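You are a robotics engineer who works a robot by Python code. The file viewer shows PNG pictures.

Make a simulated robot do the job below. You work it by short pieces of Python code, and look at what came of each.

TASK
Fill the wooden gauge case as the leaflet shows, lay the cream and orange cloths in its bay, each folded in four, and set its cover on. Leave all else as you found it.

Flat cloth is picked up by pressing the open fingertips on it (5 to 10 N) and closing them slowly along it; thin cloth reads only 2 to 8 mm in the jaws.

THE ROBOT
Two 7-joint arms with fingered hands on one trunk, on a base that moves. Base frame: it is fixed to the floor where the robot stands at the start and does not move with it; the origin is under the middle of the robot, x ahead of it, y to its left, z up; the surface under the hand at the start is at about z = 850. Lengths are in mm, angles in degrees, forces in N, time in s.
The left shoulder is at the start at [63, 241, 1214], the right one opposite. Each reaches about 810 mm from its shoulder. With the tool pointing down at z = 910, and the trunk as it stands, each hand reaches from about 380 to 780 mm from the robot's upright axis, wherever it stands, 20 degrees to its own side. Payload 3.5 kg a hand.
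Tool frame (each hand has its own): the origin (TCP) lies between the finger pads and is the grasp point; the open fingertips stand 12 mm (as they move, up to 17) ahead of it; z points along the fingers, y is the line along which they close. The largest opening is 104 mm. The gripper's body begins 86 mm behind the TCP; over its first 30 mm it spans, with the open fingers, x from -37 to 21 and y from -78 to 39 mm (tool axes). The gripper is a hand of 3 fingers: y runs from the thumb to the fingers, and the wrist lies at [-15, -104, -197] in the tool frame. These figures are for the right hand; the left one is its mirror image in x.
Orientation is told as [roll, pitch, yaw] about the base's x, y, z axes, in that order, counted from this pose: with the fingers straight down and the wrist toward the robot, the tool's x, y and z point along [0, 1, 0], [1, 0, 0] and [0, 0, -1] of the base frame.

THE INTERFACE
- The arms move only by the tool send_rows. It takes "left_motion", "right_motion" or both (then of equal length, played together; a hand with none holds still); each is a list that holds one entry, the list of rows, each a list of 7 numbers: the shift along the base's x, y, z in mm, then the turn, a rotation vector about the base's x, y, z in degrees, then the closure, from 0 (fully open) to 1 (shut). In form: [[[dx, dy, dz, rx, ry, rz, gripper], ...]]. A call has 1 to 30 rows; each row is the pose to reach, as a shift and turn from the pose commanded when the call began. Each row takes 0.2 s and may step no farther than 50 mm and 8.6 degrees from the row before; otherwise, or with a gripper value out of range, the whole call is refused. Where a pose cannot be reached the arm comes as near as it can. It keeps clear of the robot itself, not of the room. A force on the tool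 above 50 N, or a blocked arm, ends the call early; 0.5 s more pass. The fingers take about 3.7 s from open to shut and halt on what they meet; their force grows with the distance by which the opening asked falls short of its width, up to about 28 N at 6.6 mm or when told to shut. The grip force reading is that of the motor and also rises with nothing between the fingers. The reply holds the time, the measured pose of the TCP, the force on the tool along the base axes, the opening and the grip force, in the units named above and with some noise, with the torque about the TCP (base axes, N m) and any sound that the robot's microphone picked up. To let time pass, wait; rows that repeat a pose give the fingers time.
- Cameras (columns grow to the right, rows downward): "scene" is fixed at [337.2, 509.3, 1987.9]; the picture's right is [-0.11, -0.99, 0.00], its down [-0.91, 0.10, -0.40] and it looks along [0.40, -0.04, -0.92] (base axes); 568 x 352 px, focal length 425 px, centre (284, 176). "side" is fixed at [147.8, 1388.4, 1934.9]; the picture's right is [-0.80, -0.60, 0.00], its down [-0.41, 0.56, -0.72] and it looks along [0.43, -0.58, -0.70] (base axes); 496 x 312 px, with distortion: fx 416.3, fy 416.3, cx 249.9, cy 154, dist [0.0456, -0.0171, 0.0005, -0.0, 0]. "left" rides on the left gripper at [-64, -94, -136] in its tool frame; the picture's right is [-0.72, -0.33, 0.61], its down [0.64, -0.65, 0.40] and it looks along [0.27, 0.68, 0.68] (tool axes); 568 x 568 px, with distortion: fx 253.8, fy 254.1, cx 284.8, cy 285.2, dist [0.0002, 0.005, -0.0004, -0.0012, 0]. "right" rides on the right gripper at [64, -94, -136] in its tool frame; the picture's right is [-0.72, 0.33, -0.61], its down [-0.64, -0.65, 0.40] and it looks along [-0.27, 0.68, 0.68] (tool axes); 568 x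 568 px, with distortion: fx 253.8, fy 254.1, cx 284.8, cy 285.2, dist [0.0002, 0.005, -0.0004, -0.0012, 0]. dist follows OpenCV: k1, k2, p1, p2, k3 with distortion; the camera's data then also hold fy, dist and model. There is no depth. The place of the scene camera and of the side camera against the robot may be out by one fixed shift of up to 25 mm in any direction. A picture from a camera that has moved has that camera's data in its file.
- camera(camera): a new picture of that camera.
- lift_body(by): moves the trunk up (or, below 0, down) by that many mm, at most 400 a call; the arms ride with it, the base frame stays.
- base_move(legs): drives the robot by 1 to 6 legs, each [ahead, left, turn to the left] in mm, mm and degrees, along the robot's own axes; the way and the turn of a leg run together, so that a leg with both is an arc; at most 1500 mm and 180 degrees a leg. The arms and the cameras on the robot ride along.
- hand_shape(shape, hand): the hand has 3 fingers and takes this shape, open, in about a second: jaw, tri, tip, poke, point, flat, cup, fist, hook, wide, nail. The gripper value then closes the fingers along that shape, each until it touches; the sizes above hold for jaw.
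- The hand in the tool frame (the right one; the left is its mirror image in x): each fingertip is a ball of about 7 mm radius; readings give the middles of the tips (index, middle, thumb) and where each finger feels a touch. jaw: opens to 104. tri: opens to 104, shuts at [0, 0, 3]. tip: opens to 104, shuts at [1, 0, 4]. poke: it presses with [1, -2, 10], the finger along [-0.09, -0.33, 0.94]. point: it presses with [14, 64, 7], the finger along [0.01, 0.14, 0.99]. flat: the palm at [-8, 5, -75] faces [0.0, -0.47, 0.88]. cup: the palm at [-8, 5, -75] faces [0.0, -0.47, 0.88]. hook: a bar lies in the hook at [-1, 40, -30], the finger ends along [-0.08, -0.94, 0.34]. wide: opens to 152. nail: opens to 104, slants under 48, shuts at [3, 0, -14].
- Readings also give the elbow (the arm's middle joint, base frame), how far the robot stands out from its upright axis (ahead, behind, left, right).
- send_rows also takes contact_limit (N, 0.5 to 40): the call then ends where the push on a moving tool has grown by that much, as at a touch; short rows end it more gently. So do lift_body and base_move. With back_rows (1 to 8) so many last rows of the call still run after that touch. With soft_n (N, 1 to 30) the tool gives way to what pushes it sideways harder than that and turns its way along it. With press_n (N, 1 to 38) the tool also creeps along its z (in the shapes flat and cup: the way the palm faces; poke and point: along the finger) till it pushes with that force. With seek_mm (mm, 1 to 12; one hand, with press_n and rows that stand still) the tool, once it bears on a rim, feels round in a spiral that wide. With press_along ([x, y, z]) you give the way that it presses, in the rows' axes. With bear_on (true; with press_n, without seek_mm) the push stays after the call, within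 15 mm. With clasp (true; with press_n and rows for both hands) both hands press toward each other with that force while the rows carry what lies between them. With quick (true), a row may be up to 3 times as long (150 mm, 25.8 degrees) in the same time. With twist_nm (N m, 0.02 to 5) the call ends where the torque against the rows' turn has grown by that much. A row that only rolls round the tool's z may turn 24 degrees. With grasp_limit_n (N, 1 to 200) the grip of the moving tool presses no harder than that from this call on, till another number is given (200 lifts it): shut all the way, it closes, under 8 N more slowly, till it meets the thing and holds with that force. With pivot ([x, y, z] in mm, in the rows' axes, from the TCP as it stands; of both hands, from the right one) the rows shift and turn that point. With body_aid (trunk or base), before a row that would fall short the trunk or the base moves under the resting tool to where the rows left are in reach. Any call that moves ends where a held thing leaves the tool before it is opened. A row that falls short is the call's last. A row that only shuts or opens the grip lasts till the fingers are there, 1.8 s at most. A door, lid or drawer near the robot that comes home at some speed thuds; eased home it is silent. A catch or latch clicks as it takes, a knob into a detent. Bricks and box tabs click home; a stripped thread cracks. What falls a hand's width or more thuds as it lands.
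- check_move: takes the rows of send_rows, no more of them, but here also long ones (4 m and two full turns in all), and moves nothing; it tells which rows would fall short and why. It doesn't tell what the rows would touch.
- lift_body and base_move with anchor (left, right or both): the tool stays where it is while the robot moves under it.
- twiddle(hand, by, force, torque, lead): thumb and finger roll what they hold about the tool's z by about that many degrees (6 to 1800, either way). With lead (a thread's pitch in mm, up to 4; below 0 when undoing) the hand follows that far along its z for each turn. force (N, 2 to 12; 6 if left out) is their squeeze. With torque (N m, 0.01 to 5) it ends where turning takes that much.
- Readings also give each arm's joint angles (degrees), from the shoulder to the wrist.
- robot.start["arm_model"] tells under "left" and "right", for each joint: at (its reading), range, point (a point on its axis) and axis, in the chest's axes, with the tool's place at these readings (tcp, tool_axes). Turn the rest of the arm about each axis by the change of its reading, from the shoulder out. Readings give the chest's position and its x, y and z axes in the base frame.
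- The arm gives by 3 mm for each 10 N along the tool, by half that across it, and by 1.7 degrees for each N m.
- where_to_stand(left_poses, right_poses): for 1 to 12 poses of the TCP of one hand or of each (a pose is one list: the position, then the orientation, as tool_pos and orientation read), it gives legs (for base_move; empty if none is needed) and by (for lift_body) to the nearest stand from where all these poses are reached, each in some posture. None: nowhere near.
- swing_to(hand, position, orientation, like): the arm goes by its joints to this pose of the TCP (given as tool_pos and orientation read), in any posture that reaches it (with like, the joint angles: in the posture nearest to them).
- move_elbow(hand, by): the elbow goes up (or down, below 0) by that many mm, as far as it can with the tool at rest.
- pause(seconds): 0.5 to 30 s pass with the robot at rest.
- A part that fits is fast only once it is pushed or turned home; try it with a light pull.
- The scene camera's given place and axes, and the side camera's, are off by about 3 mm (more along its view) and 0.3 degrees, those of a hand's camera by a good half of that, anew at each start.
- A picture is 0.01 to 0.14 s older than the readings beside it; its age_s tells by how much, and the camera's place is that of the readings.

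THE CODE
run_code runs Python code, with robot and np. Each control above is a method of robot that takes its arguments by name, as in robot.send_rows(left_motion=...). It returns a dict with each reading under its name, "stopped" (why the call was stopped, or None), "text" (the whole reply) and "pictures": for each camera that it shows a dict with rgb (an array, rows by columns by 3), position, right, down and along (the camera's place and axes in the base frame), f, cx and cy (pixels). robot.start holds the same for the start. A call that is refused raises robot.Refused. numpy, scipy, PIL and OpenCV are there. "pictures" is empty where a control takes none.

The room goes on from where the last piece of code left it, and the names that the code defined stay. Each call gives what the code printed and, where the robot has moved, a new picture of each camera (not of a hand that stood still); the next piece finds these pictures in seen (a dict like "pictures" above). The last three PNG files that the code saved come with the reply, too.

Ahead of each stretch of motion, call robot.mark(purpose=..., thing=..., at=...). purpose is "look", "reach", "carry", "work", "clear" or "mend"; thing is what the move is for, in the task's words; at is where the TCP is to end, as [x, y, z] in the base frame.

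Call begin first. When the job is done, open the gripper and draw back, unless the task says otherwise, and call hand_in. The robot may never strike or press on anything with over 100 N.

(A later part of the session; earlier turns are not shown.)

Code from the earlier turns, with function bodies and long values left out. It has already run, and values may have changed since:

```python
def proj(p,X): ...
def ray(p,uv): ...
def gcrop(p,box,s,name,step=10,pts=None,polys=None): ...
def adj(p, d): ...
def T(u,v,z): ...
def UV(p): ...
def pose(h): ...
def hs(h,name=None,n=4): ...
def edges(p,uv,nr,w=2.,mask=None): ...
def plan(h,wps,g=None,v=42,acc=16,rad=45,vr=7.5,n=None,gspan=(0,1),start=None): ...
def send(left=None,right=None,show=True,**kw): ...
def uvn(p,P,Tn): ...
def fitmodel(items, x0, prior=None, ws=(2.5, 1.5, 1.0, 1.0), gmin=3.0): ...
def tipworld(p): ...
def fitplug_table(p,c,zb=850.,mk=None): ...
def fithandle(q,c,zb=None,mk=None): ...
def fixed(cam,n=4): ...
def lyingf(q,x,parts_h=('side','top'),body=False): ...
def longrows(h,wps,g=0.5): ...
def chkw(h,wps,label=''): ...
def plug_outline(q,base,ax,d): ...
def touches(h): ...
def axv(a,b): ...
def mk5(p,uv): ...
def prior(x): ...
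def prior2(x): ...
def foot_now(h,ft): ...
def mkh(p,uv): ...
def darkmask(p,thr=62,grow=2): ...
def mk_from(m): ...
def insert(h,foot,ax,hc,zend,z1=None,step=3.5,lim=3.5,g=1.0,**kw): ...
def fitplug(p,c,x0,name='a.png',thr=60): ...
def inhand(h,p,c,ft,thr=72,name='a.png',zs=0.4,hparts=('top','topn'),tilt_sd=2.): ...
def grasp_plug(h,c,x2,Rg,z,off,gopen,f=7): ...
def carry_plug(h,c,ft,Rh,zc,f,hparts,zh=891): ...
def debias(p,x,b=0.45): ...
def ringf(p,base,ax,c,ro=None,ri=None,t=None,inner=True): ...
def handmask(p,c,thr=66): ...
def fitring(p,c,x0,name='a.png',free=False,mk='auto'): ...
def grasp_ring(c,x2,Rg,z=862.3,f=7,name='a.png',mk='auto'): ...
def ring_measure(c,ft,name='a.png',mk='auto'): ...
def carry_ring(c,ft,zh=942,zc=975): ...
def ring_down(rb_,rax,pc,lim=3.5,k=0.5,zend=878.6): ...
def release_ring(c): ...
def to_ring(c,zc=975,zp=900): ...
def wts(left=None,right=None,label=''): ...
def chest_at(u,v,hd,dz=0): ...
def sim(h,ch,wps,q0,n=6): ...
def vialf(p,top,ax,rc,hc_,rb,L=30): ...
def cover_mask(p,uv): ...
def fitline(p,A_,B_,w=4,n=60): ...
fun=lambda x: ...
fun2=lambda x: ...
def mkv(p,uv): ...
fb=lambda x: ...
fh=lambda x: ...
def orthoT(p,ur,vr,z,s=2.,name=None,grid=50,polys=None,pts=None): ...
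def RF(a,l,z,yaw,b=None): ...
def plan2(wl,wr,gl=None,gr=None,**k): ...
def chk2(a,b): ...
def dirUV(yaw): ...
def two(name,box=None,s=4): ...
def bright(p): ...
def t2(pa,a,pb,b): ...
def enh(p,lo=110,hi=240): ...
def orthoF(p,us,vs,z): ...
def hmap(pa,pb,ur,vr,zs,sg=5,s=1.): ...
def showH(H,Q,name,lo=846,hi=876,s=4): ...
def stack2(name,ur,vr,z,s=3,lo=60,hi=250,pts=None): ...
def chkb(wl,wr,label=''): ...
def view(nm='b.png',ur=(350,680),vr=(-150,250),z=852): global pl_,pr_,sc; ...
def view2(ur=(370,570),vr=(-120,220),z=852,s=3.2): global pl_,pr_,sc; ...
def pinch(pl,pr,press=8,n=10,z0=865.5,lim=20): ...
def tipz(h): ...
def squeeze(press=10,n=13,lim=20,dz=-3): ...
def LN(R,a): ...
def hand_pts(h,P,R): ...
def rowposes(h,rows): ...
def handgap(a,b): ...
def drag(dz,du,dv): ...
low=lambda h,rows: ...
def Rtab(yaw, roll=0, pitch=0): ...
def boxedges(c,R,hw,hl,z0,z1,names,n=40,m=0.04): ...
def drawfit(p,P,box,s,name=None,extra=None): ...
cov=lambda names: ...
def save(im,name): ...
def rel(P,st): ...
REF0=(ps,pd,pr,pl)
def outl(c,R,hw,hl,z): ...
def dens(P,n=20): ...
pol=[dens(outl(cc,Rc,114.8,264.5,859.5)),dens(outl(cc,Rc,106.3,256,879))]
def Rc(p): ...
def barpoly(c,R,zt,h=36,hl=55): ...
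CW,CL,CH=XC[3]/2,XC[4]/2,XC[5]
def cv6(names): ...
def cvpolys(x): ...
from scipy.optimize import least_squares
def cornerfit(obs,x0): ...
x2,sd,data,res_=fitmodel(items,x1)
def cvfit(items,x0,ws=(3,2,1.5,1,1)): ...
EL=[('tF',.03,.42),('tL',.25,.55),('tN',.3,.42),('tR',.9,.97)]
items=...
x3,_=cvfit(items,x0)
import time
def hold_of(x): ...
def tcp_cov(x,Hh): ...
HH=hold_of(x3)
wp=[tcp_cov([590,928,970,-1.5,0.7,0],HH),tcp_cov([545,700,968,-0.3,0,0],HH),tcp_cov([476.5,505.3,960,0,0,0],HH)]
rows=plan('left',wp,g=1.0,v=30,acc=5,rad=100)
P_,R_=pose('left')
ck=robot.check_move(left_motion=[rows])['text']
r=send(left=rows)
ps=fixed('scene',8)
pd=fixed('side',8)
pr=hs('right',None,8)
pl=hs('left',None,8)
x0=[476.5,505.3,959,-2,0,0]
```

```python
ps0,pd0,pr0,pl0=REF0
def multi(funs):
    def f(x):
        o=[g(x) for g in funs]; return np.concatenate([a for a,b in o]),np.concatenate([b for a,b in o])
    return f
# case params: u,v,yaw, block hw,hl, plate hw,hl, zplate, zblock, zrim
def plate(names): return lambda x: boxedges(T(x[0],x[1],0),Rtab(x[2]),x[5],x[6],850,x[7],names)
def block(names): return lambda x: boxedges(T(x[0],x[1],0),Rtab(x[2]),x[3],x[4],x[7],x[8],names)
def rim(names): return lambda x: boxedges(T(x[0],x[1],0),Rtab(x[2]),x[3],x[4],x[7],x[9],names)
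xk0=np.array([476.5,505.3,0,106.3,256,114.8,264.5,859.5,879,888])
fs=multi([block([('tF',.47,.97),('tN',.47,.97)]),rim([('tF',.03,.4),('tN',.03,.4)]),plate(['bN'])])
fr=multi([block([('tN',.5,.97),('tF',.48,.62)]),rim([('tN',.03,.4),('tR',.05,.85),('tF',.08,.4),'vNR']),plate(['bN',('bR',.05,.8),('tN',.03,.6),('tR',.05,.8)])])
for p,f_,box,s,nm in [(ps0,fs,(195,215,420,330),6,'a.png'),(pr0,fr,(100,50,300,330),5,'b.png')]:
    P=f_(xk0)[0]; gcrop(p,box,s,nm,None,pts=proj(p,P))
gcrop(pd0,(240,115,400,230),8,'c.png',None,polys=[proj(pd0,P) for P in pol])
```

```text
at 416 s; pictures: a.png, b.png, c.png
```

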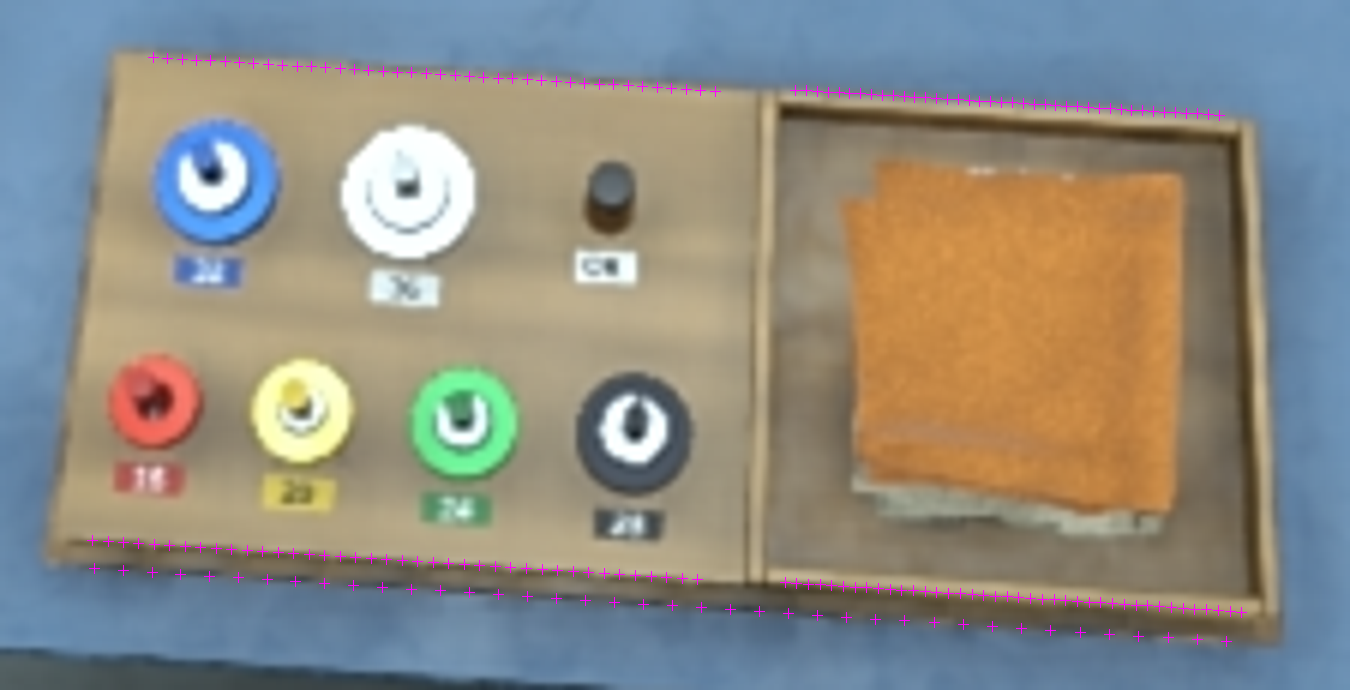

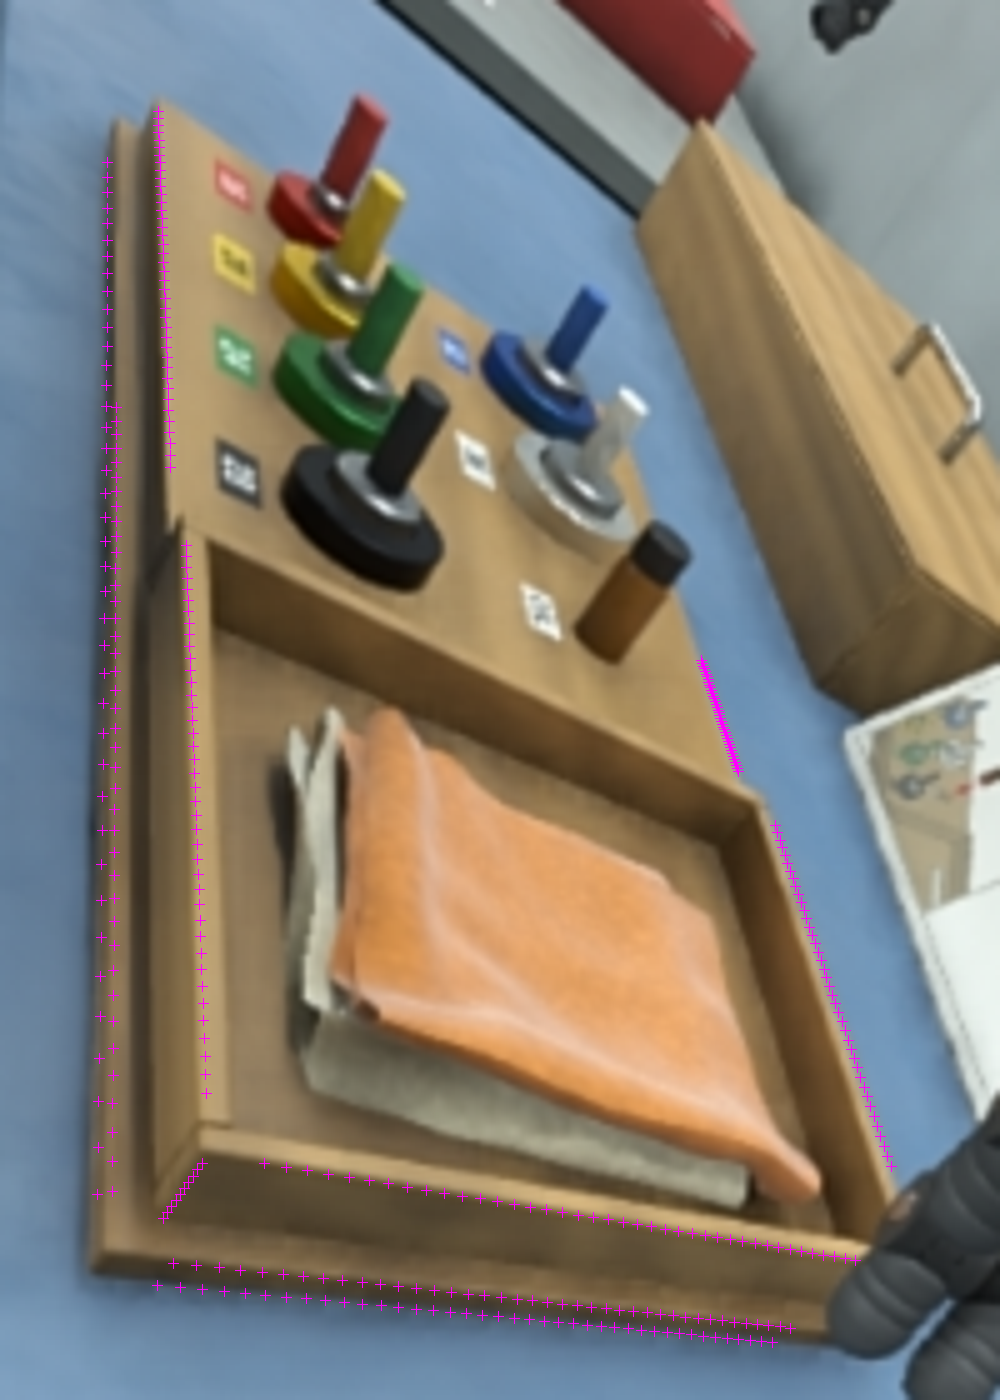

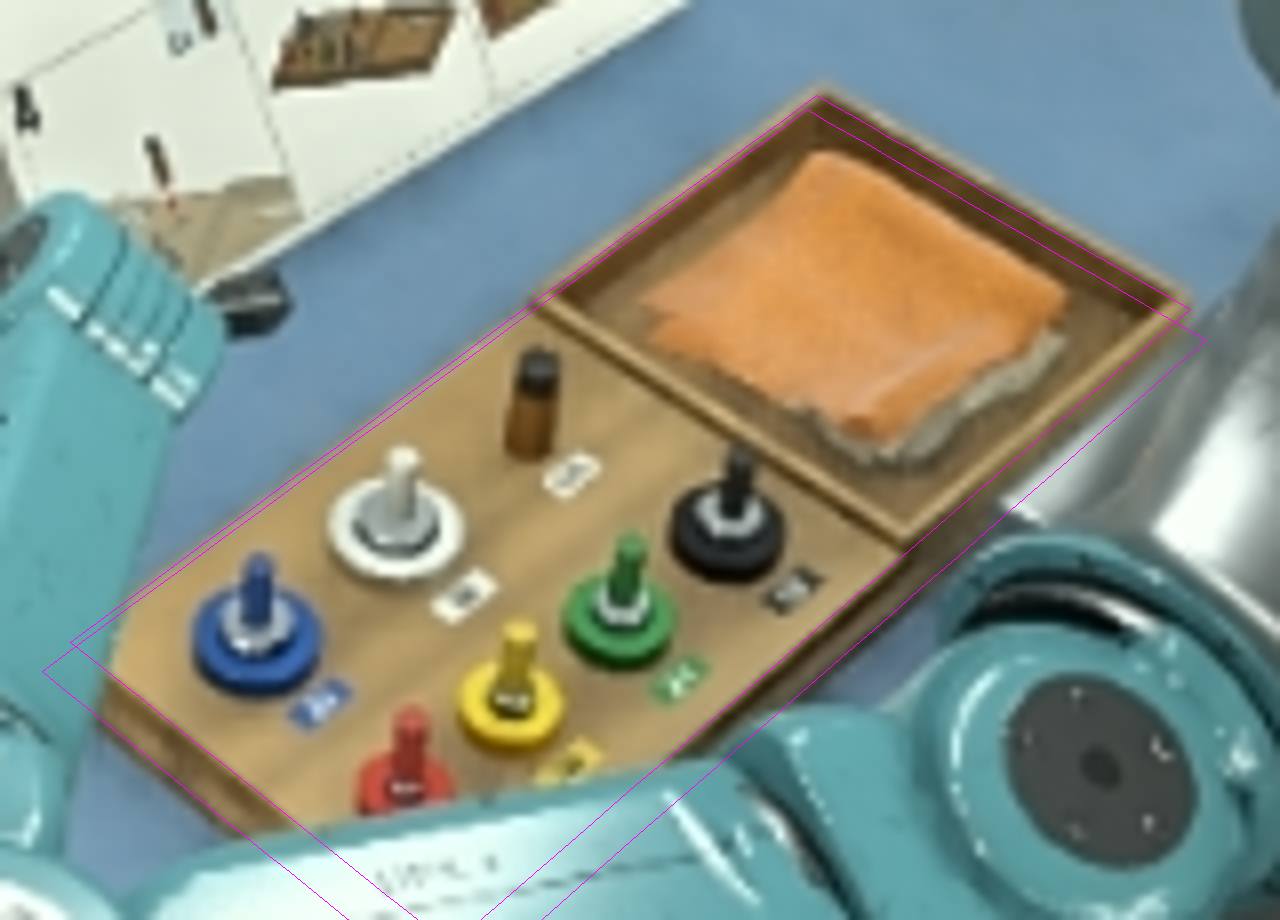

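```python
def fit2(items,x0,prior=None,ws=(2.5,1.5,1.0,1.0),gmin=3.,free=None):
    # items: (picture, camfun or None, fun)
    x=np.array(x0,float); free=np.arange(len(x)) if free is None else np.array(free)
    for w in ws:
        data=[]
        for p,cf,fun in items:
            q=p if cf is None else cf(p,x)
            uv,n=uvn(q,*fun(x)); e,g=edges(p,uv,n,w); k=g>gmin
            data.append((p,cf,fun,e,n,k,np.minimum(1,g/12.)))
        def f(y):
            xx=x.copy(); xx[free]=y
            r=[(((proj(p if cf is None else cf(p,xx),fun(xx)[0])-e)*n).sum(1)*wt)[k]/0.25 for p,cf,fun,e,n,k,wt in data]
            if prior is not None: r.append(prior(xx))
            return np.concatenate(r)
        o=least_squares(f,x[free],loss='cauchy',x_scale='jac'); x[free]=o.x
    sd=np.zeros(len(x)); sd[free]=np.sqrt(np.diag(np.linalg.pinv(o.jac.T@o.jac)))
    return x,sd,data,np.median(np.abs(o.fun))*.25
rcam=lambda p,x: adj(p,x[10:16])
fs=multi([block([('tF',.47,.97),('tN',.47,.97)]),rim([('tF',.03,.4),('tN',.03,.4)]),plate(['bN'])])
fd=multi([block([('tF',.47,.9),('tL',.4,.85)]),rim([('tF',.03,.4),'tR',('tN',.05,.4)])])
fd1=multi([plate([('bL',.05,.95),('bN',.85,.98)])])
fr=multi([block([('tN',.5,.97),('tF',.48,.62),('tL',.05,.2)]),rim([('tN',.03,.4),('tR',.05,.85),('tF',.08,.4)]),plate(['bN',('tR',.05,.8)])])
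xk=np.r_[xk0,np.zeros(6)]
pri=lambda x: np.r_[(x[:10]-xk0)/np.array([1,1,.3,1,1,1.5,1.5,.5,.5,.7])*3,x[10:13]/1.5*3,x[13:16]/.25*3]
xk,sd,data,res=fit2([(ps0,None,fs),(pd0,None,fd),(pd,None,fd1),(pr0,rcam,fr)],xk,pri,ws=(2.5,2,1.5,1,1))
print(np.round(xk,2).tolist(),np.round(sd,2).tolist(),res)
q=rcam(pr0,xk)
gcrop(q,(100,50,300,330),5,'b.png',None,pts=proj(q,multi([fr,plate(['tN','bR']),rim(['vNR',('bN',.03,.4),('bR',.05,.8)])])(xk)[0]))
gcrop(ps0,(195,215,420,330),6,'a.png',None,pts=proj(ps0,multi([fs,block(['tL']),rim(['tR']),plate(['tL','tR'])])(xk)[0]))
gcrop(pd,(235,170,345,250),10,'c.png',None,pts=proj(pd,multi([fd1,block(['tL',('tN',.8,.98)]),plate(['tL'])])(xk)[0]))
```

```text
[476.85, 507.38, -0.23, 106.63, 253.54, 115.64, 263.26, 859.48, 877.47, 886.62, -3.37, -3.24, 2.29, 0.12, -0.29, 0.11] [0.17, 0.46, 0.03, 0.09, 0.22, 0.23, 0.5, 0.16, 0.54, 0.54, 0.62, 1.04, 0.58, 0.08, 0.06, 0.04] 0.12192653355274685
at 416 s; pictures: b.png, a.png, c.png
```

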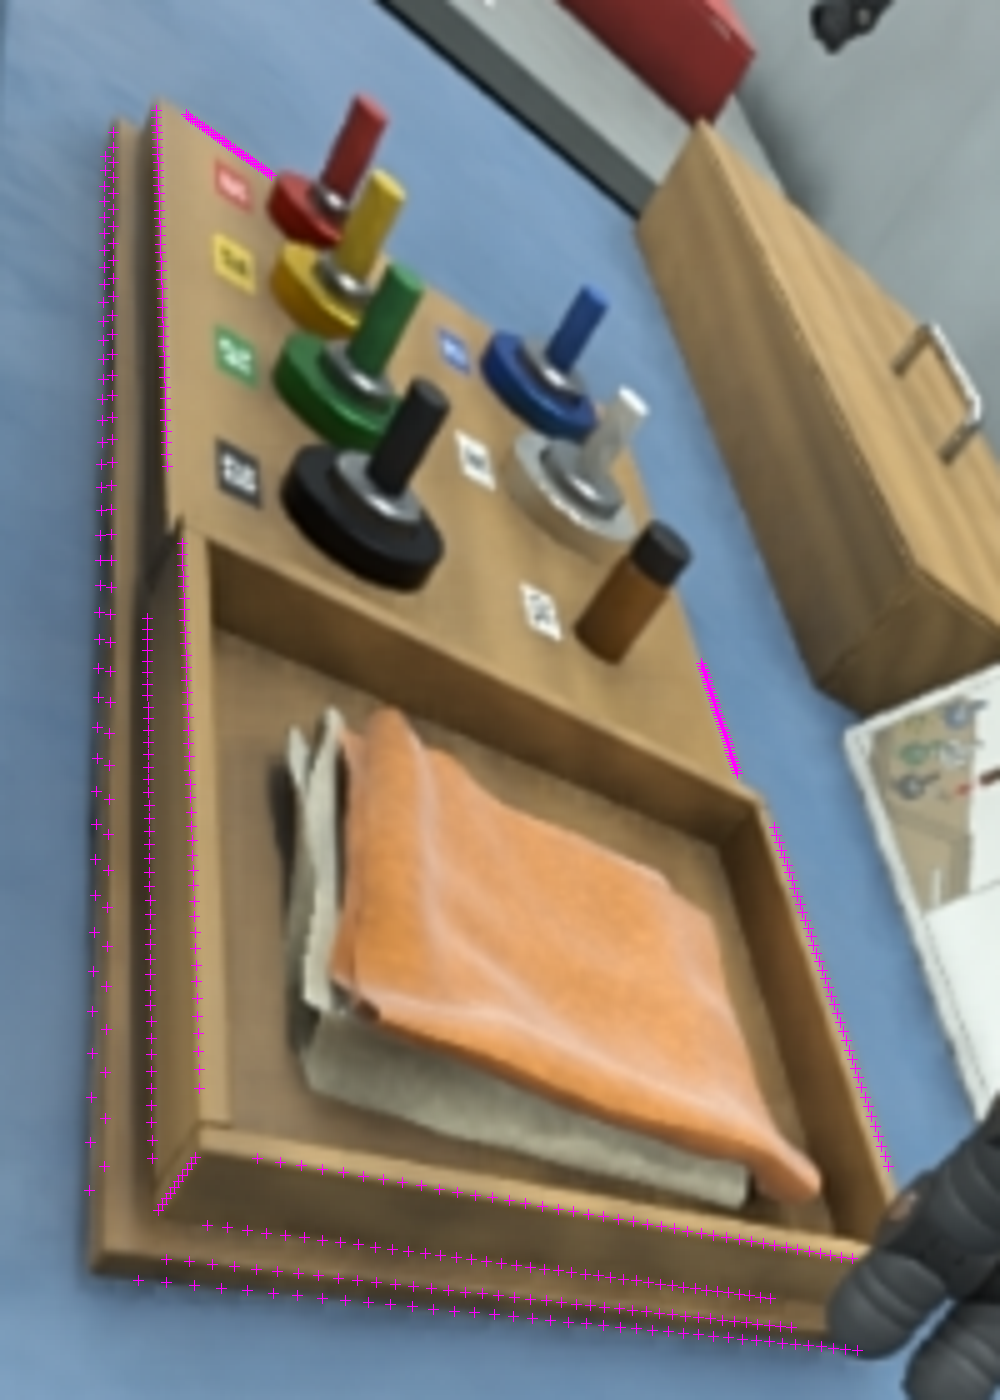

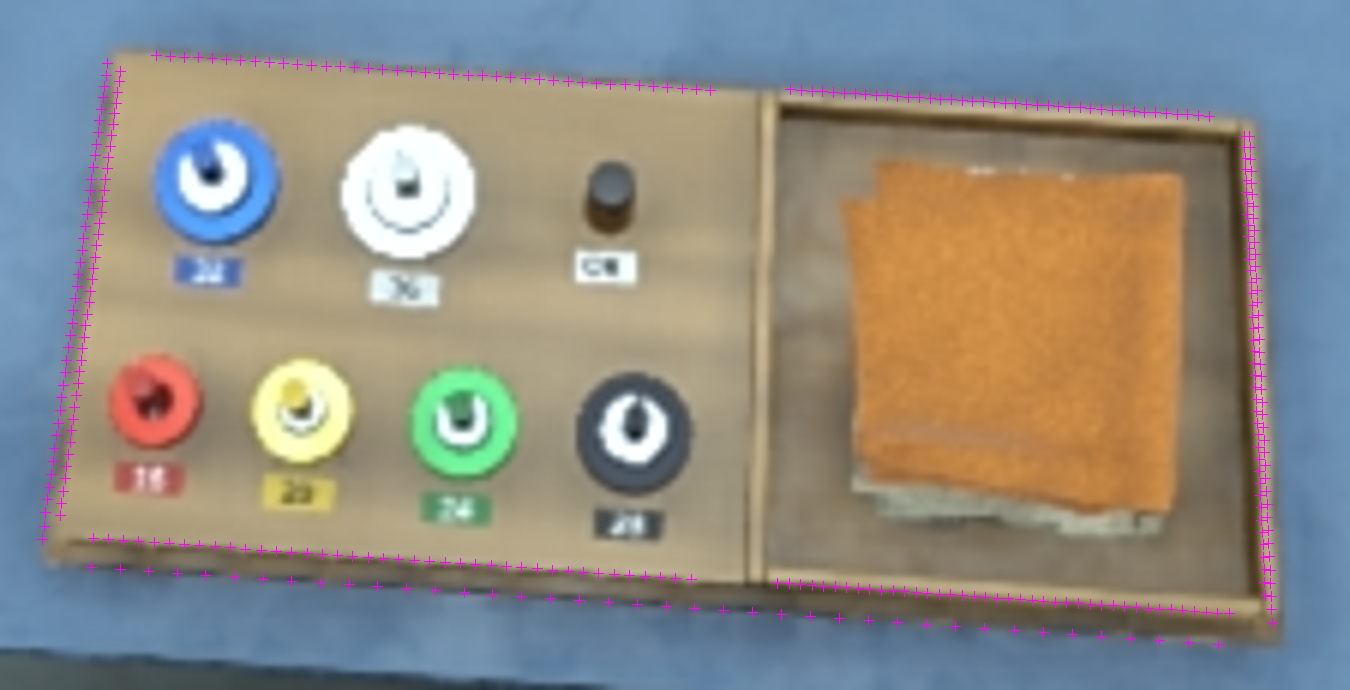

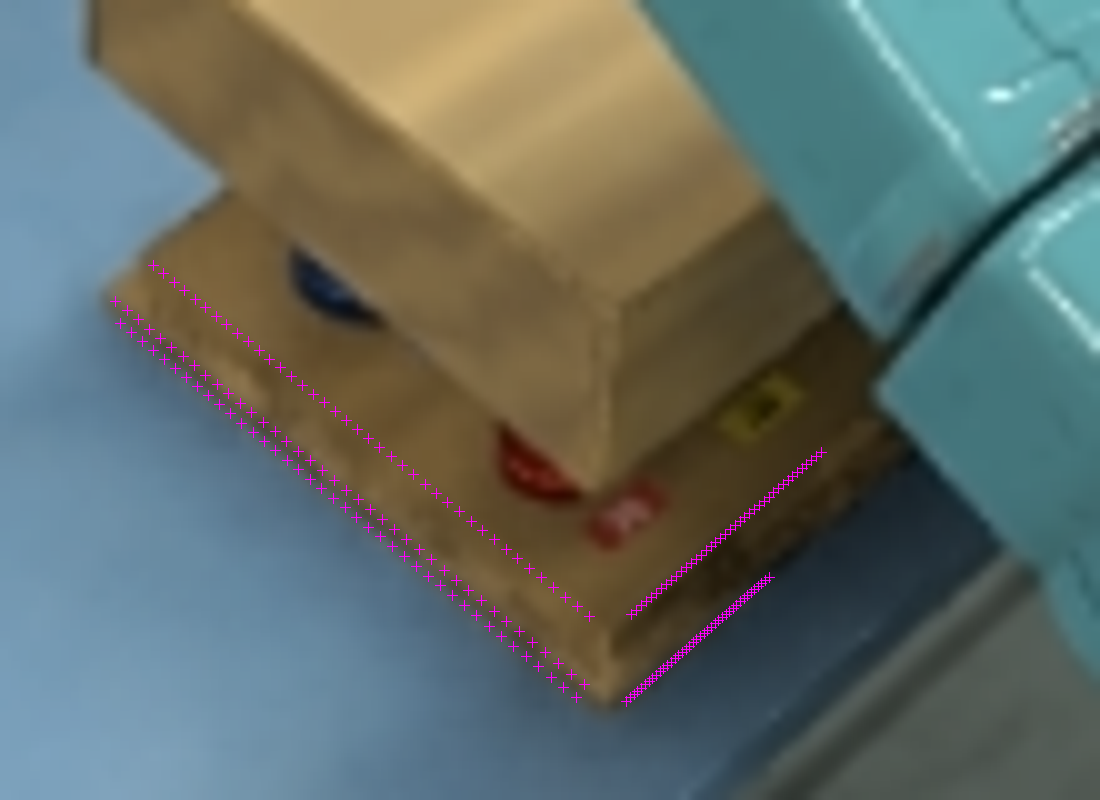

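```python
def chroma(p):
    q={k:v for k,v in p.items() if not k.startswith('_g')}
    a=np.asarray(p['f32'],np.float32); d=(a[...,0]-a[...,2])/np.sqrt(3)
    q['f32']=np.repeat(d[...,None],3,2)+100; return q
cs0,cd0,cr0,cd1=chroma(ps0),chroma(pd0),chroma(pr0),chroma(pd)
its=[(cs0,None,multi([block([('tF',.47,.97)]),rim([('tF',.03,.4),'tR']),plate(['bN','tL'])])),
     (cd0,None,multi([block([('tF',.47,.9)]),rim([('tF',.03,.4),'tR'])])),
     (cd1,None,multi([plate([('bL',.05,.95),('bN',.85,.98)])])),
     (cr0,rcam,multi([block([('tF',.48,.62),('tL',.05,.2)]),rim([('tF',.08,.4)]),plate(['bN',('bR',.05,.8)])])),
     (pr0,rcam,multi([block([('tN',.5,.97)]),rim([('tN',.03,.4),('tR',.05,.85)])])),
     (ps0,None,multi([block([('tN',.47,.97)]),rim([('tN',.03,.4)])]))]
pri=lambda x: np.r_[(x[:10]-xk0)/np.array([1.5,1.5,.3,.7,1,1,1.5,.3,.3,.5])*5,x[10:13]/1.5*5,x[13:16]/.25*5]
xk,sd,data,res=fit2(its,np.r_[xk0,np.zeros(6)],pri,ws=(2.5,2,1.5,1,1))
print(np.round(xk,2).tolist(),np.round(sd,2).tolist(),res)
def resid(data,x,n=40):
    for p,cf,fun,e,nn,k,wt in data:
        r=((proj(p if cf is None else cf(p,x),fun(x)[0])-e)*nn).sum(1)
        print([ (round(float(np.median(r[i:i+n][k[i:i+n]])),2) if k[i:i+n].any() else None,int(k[i:i+n].sum())) for i in range(0,len(r),n)])
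resid(data,xk)
q=rcam(pr0,xk)
gcrop(q,(100,50,300,330),5,'b.png',None,pts=proj(q,multi([fr,plate(['tN','bR']),rim(['vNR',('bN',.03,.4),('bR',.05,.8)])])(xk)[0][::2]))
gcrop(ps0,(195,215,420,330),6,'a.png',None,pts=proj(ps0,multi([fs,block(['tL']),rim(['tR']),plate(['tL'])])(xk)[0][::2]))
```

```text
[476.71, 504.28, -0.2, 106.61, 256.35, 114.85, 264.98, 859.5, 878.25, 887.97, 1.14, 1.62, -1.21, 0.04, -0.01, -0.02] [0.08, 0.12, 0.02, 0.07, 0.1, 0.11, 0.11, 0.06, 0.24, 0.1, 0.38, 0.36, 0.4, 0.06, 0.04, 0.03] 0.11097478854515064
[(0.68, 40), (-0.01, 40), (0.02, 40), (-0.03, 40), (-0.06, 40)]
[(-0.07, 40), (-0.0, 40), (-0.01, 40)]
[(0.04, 40), (-0.06, 40)]
[(0.07, 40), (0.0, 40), (-0.08, 40), (0.24, 34), (-0.02, 40)]
[(-0.23, 39), (0.1, 40), (-0.0, 40)]
[(0.0, 40), (0.01, 40)]
at 416 s; pictures: b.png, a.png
```

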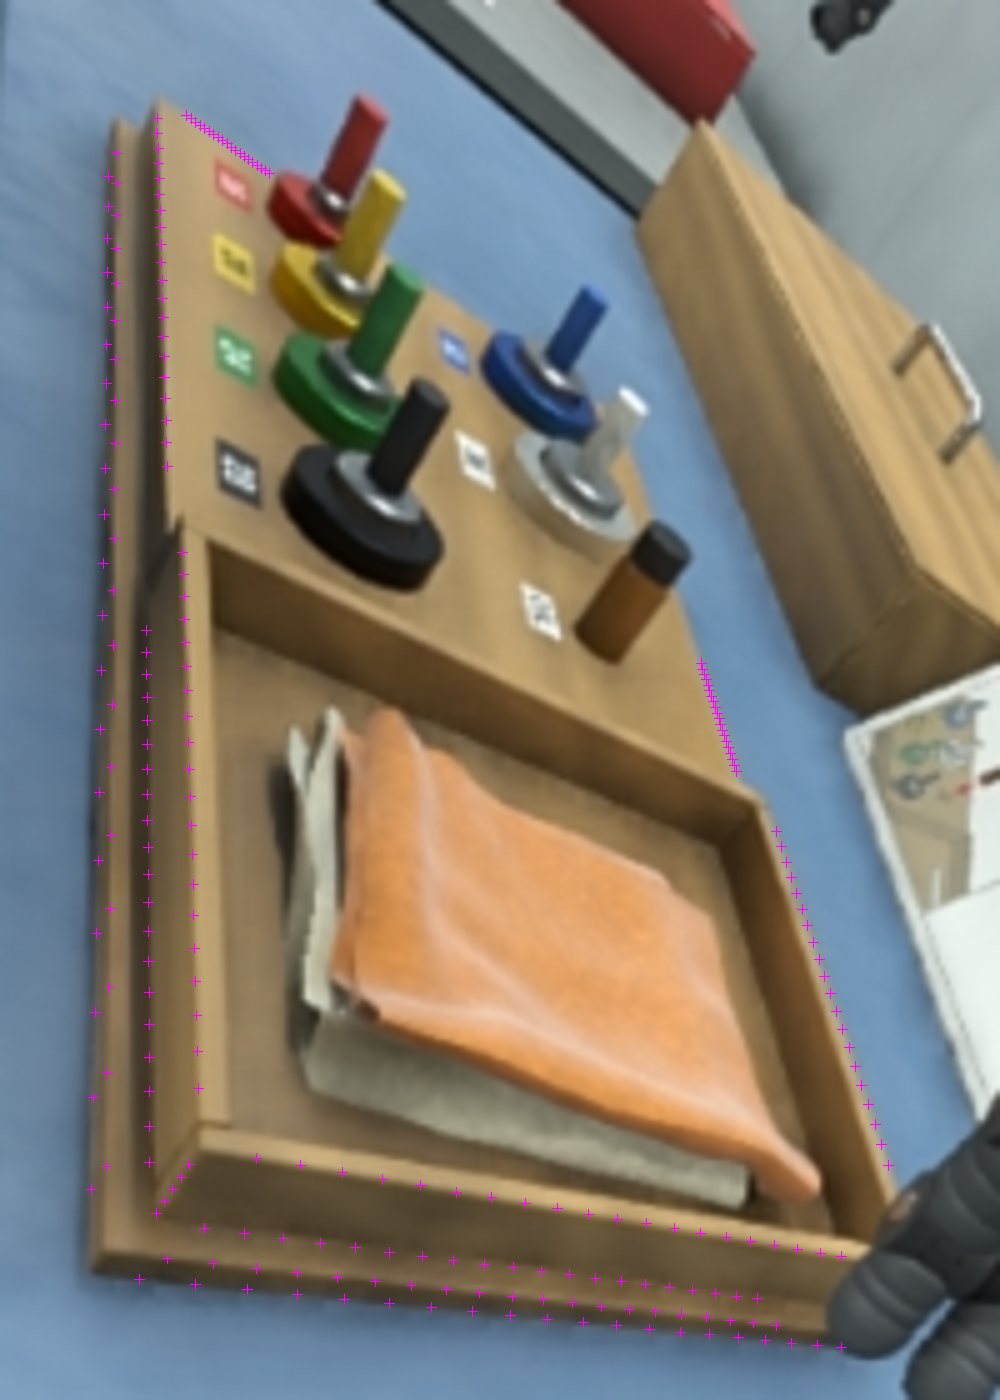

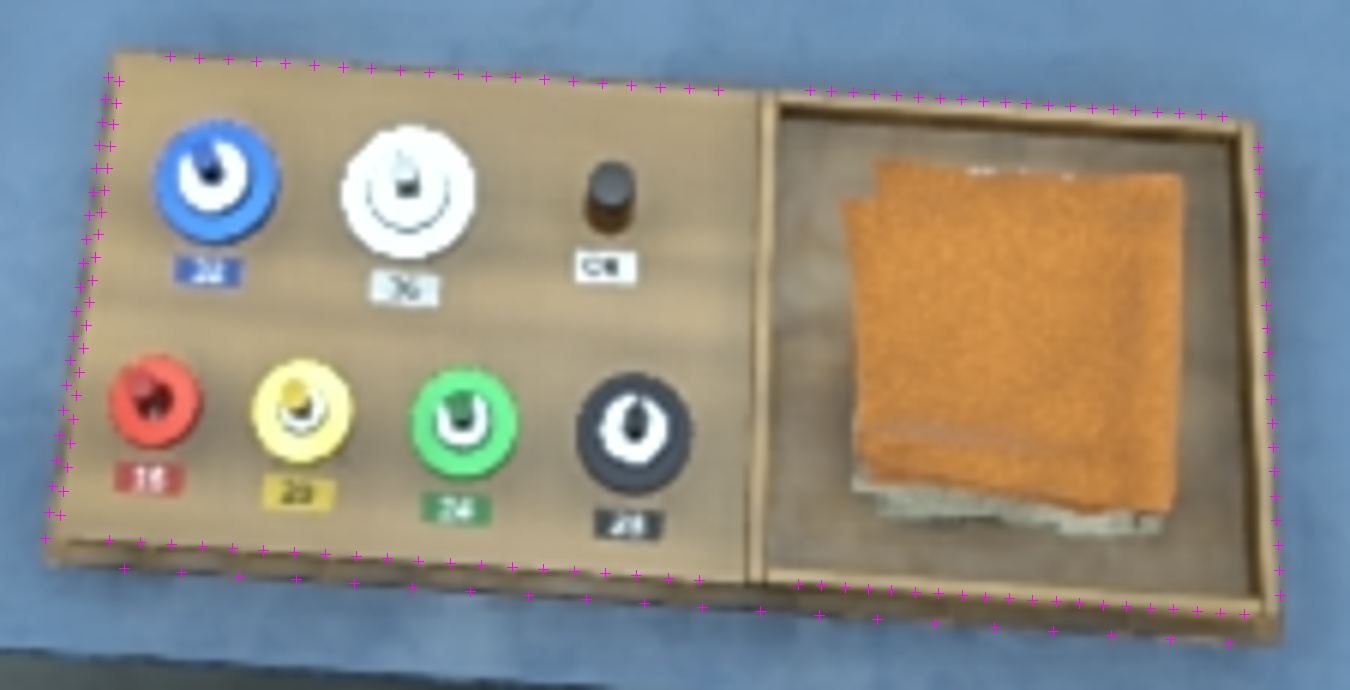

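```python
its[0]=(cs0,None,multi([plate([('tF',.47,.97)]),rim([('tF',.03,.4),'tR']),plate(['bN','tL'])]))
xk,sd,data,res=fit2(its,xk,pri,ws=(2,1.5,1,1))
print(np.round(xk,2).tolist(),np.round(sd,2).tolist(),res); resid(data,xk)
XK=xk.copy()
def cover_items(ps,pd,pr):
    prc=adj(pr,XK[10:16]); 
    return [(chroma(ps),None,cv6(['tF','tR',('tL',.02,.22),('tL',.76,.97)])),
            (ps,None,cv6([('tN',.03,.25),('tN',.8,.97)])),
            (chroma(pd),None,cv6(['vFL',('bL',.8,.97)])),
            (pd,None,cv6(['tL',('tN',.12,.45),('tN',.9,.98),('tF',.8,.97),('bL',.05,.65)])),
            (prc,None,cv6(['bN',('bR',.03,.6),('tF',.15,.5),('tR',.03,.7),('tN',.03,.7),'vNR']))]
prc=adj(pr,XK[10:16])
obs=[(ps,(1,1,1),(175+143/5-.5,185+55/5-.5)),(ps,(-1,1,1),(175+59/5-.5,185+546/5-.5)),(ps,(1,-1,1),(175+1262/5-.5,185+151/5-.5)),(ps,(-1,-1,1),(175+1276/5-.5,185+668/5-.5)),
     (prc,(-1,-1,0),(100+222/4-.5,955/4-.5)),(prc,(-1,-1,1),(100+428/4-.5,592/4-.5)),(prc,(-1,1,0),(100+190/4-.5,100/4-.5)),(pd,(1,1,0),(230+70/5-.5,80+480/5-.5)),(pd,(-1,1,0),(230+325/5-.5,80+696/5-.5))]
x4,rr=cornerfit(obs,x0); print(x4,rr)
it=cover_items(ps,pd,pr)
x4,sd,data,res=fit2(it,x4,None,ws=(2.5,2,1.5,1,1)); print(np.round(x4,2).tolist(),np.round(sd,2).tolist(),res); resid(data,x4)
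gcrop(ps,(175,185,445,335),5,'a.png',None,polys=[proj(ps,P) for P in cvpolys(x4)])
gcrop(pd,(230,80,415,250),5,'b.png',None,polys=[proj(pd,P) for P in cvpolys(x4)])
gcrop(prc,(100,0,400,330),4,'c.png',None,polys=[proj(prc,P) for P in cvpolys(x4)])
```

```text
[476.52, 504.35, -0.16, 106.47, 256.37, 114.6, 264.91, 859.5, 878.36, 888.03, 1.23, 1.85, -0.75, -0.01, 0.02, -0.02] [0.06, 0.11, 0.02, 0.07, 0.1, 0.09, 0.11, 0.06, 0.21, 0.1, 0.36, 0.28, 0.35, 0.04, 0.04, 0.03] 0.105959831859419
[(-0.07, 40), (0.03, 40), (0.02, 40), (-0.04, 40), (-0.05, 40)]
[(0.0, 40), (0.03, 40), (-0.01, 40)]
[(0.03, 40), (-0.03, 40)]
[(0.06, 40), (0.02, 40), (-0.07, 40), (0.25, 34), (-0.04, 40)]
[(-0.12, 39), (0.09, 40), (-0.0, 40)]
[(0.03, 40), (-0.02, 40)]
[480.2 504.  960.   -1.7   0.   -1.8] [-0.  -0.2 -0.2  0.8  0.1 -0.1  0.8 -0.4 -0.3 -1.   0.   0.6 -0.1  0.4 -0.3 -0.6  0.1 -0.1]
[481.38, 504.46, 957.96, -1.81, -0.25, -1.78] [0.09, 0.07, 0.11, 0.02, 0.02, 0.03] 0.18687113231762004
[(-0.15, 40), (0.14, 40), (0.0, 40), (-0.18, 40)]
[(0.02, 40), (0.29, 37)]
[(0.04, 40), (0.12, 10)]
[(-0.31, 38), (-0.11, 40), (0.15, 40), (-0.35, 39), (-0.18, 40)]
[(-0.3, 37), (0.52, 27), (0.57, 38), (0.02, 40), (0.27, 36), (0.25, 10)]
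at 416 s; pictures: a.png, b.png, c.png
```

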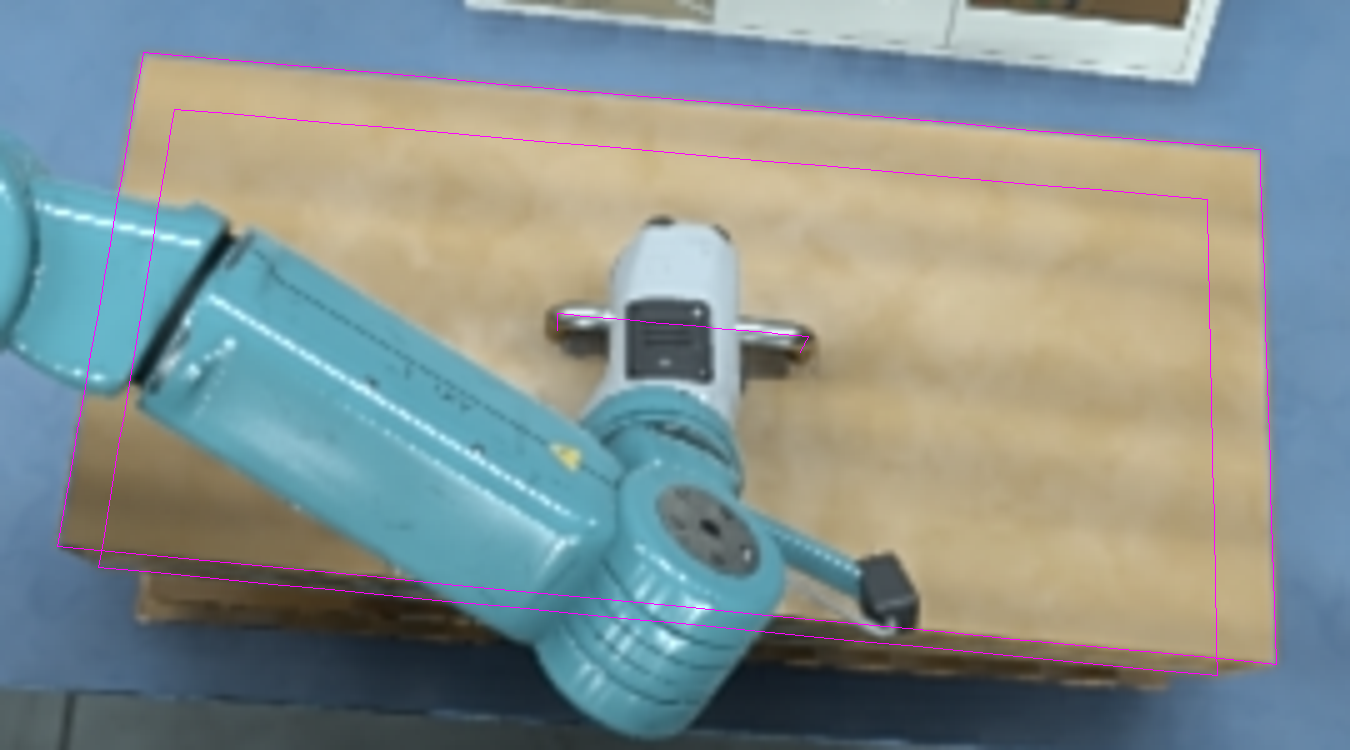

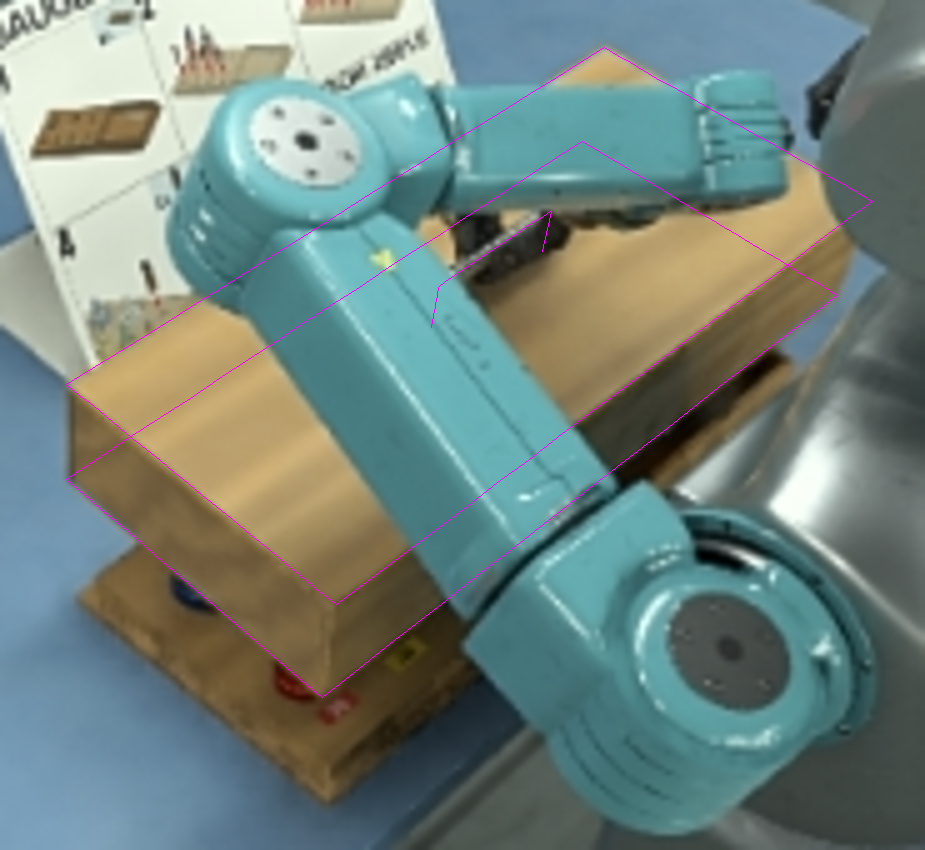

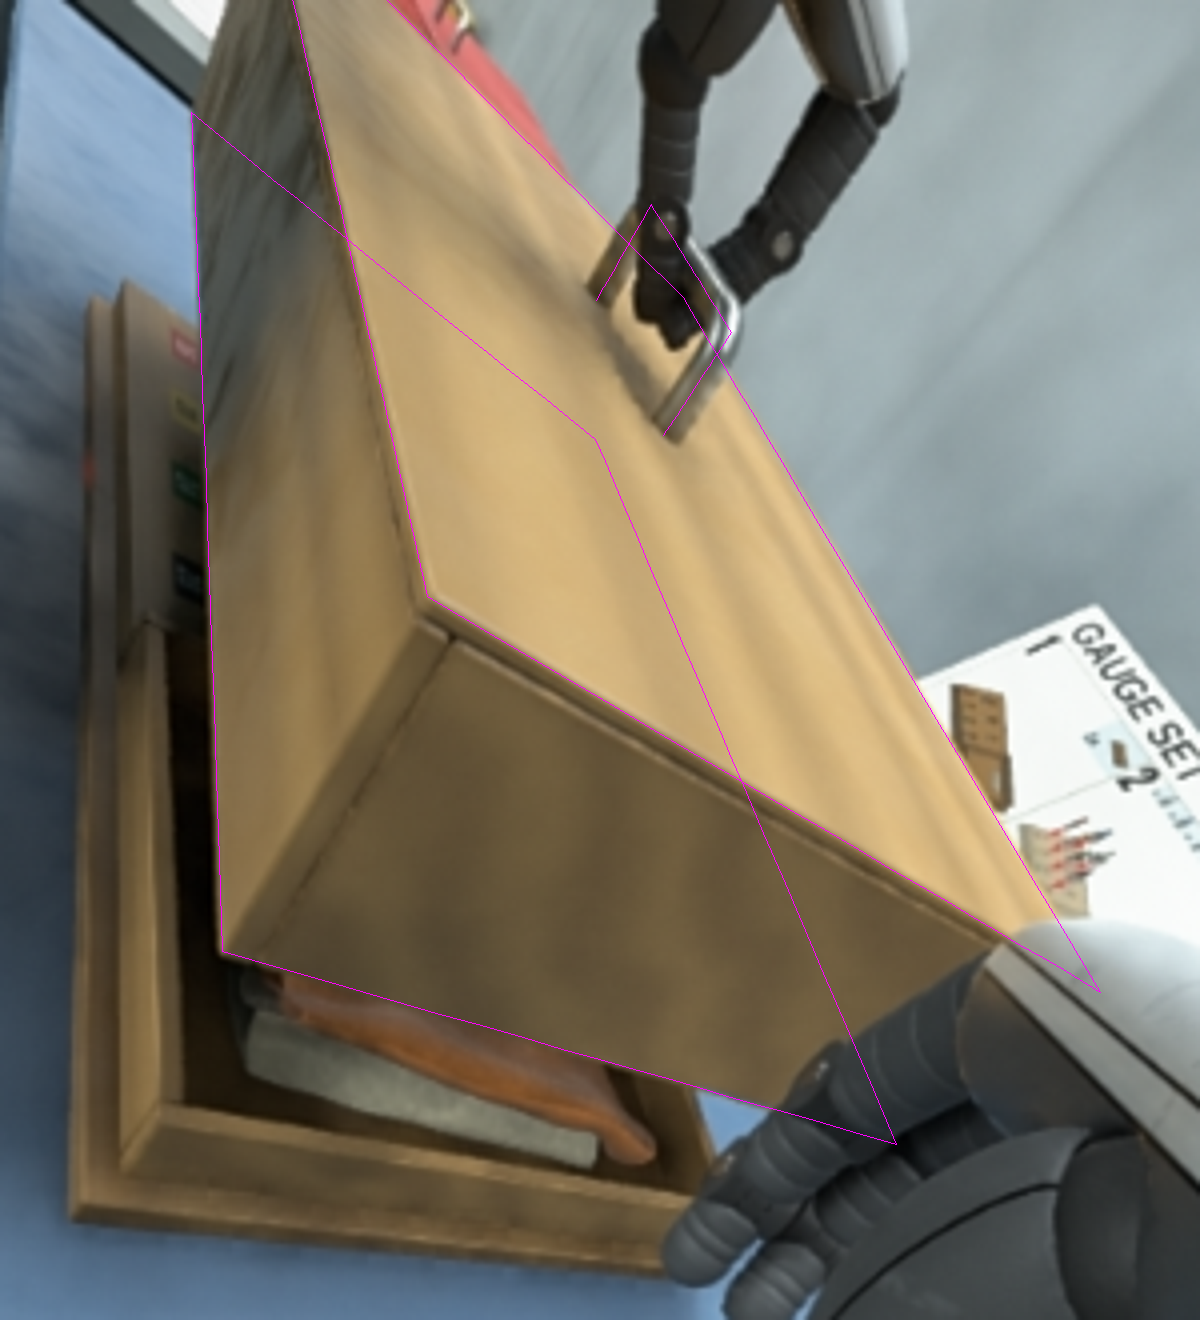

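```python
c_=T(*x4[:3]); R_=Rtab(*x4[3:])
for px in [(449,638),(380,750),(300,875),(600,715),(800,828)]:
    d=ray(prc,(100+px[0]/4-.5,px[1]/4-.5))[0]; o=R_.T@(prc['position']-c_); d=R_.T@d; t=(-CL-o[1])/d[1]; q=o+t*d; print(px,'wall',round(q[0]+CW,1),'below top',round(CH-q[2],1))
HH=hold_of(x4)
GOAL=[XK[0],XK[1],859.5,XK[2],0,0]
g1=list(GOAL); g1[2]=940; g2=list(GOAL); g2[2]=899
wp=[tcp_cov(g1,HH),tcp_cov(g2,HH)]
rows=plan('left',wp,g=1.0,v=10,acc=2.5,rad=10,vr=0.8)
print(np.round(np.array(rows),2).tolist())
ck=robot.check_move(left_motion=[rows])['text']; print(ck)
assert 'every row is in reach' in ck
r=send(left=rows)
print(r['left_fingertips'])
def measure_cover(x0,n=8,show=True,ws=(3,2,1.5,1,1)):
    global ps,pd,pr,prc
    ps=fixed('scene',n); pd=fixed('side',n); pr=hs('right',None,n); prc=adj(pr,XK[10:16])
    x,sd,data,res=fit2(cover_items(ps,pd,pr),x0,None,ws=ws); print(np.round(x,2).tolist(),np.round(sd,2).tolist(),round(res,2)); resid(data,x)
    if show:
        gcrop(ps,(175,185,445,335),5,'a.png',None,polys=[proj(ps,P) for P in cvpolys(x)])
        gcrop(pd,(230,80,415,250),5,'b.png',None,polys=[proj(pd,P) for P in cvpolys(x)])
        gcrop(prc,(100,0,400,330),4,'c.png',None,polys=[proj(prc,P) for P in cvpolys(x)])
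    return x
x5=measure_cover(g2)
```

```text
(449, 638) wall 6.0 below top 4.3
(380, 750) wall 5.9 below top 29.2
(300, 875) wall 5.3 below top 62.3
(600, 715) wall 36.1 below top 2.8
(800, 828) wall 91.1 below top 2.5
[[-0.06, -0.02, -0.75, 0.02, 0.07, 0.07, 1.0], [-0.24, -0.09, -2.99, 0.09, 0.29, 0.28, 1.0], [-0.54, -0.19, -6.73, 0.21, 0.64, 0.63, 1.0], [-0.94, -0.33, -11.99, 0.38, 1.14, 1.11, 1.0], [-1.26, -0.45, -18.13, 0.57, 1.71, 1.66, 1.0], [-1.44, -0.51, -28.25, 0.57, 1.71, 1.66, 1.0], [-1.44, -0.51, -38.37, 0.57, 1.71, 1.66, 1.0], [-1.44, -0.51, -47.34, 0.57, 1.71, 1.66, 1.0], [-1.44, -0.51, -53.75, 0.57, 1.71, 1.66, 1.0], [-1.44, -0.51, -57.59, 0.57, 1.71, 1.66, 1.0], [-1.44, -0.51, -58.87, 0.57, 1.71, 1.66, 1.0]]
every row is in reach
left fingertips at the last pose, as now bent (base frame): [[555.0, 413.0, 1010.0], [553.0, 429.0, 1008.0], [548.0, 419.0, 1011.0]]
t=418.2 stop=None
 left pos [ 551.7  419.1 1012. ] uv [ 475.4  504.  1012. ] ori [-1.4 -7.8 -4.5] F [ 0.   0.3 -6.1] M [0.02, 0.13, -0.01] gap 0.0 gf 28.0 elbow [ 566.  686. 1240.] q [ 102.6   -4.5  -97.9  113.7   53.4 -103.6  121.7]
 | left_touch: [[-5.3, 2.9, -2.7], [10.7, 8.0, -9.0], [-1.1, -1.7, -3.7]] ; left joints allow a turn about the tool's z of: [260.0, -70.0]
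[[-6.2, 2.7, 3.6], [10.0, -1.2, 3.2], [-0.9, -4.1, 1.7]]
[477.28, 503.98, 898.5, 0.08, -0.06, -0.38] [0.1, 0.11, 0.14, 0.02, 0.03, 0.04] 0.21
[(-0.06, 40), (0.19, 40), (-0.24, 40), (-0.24, 37)]
[(-0.06, 40), (0.27, 40)]
[(-0.04, 22), (0.02, 10)]
[(-0.37, 32), (-0.09, 40), (-0.03, 40), (-0.21, 40), (0.04, 38)]
[(-0.22, 30), (0.44, 40), (0.29, 37), (0.0, 38), (0.15, 40), (0.12, 10)]
at 418 s; pictures: scene, left, side, a.png, b.png, c.png
```

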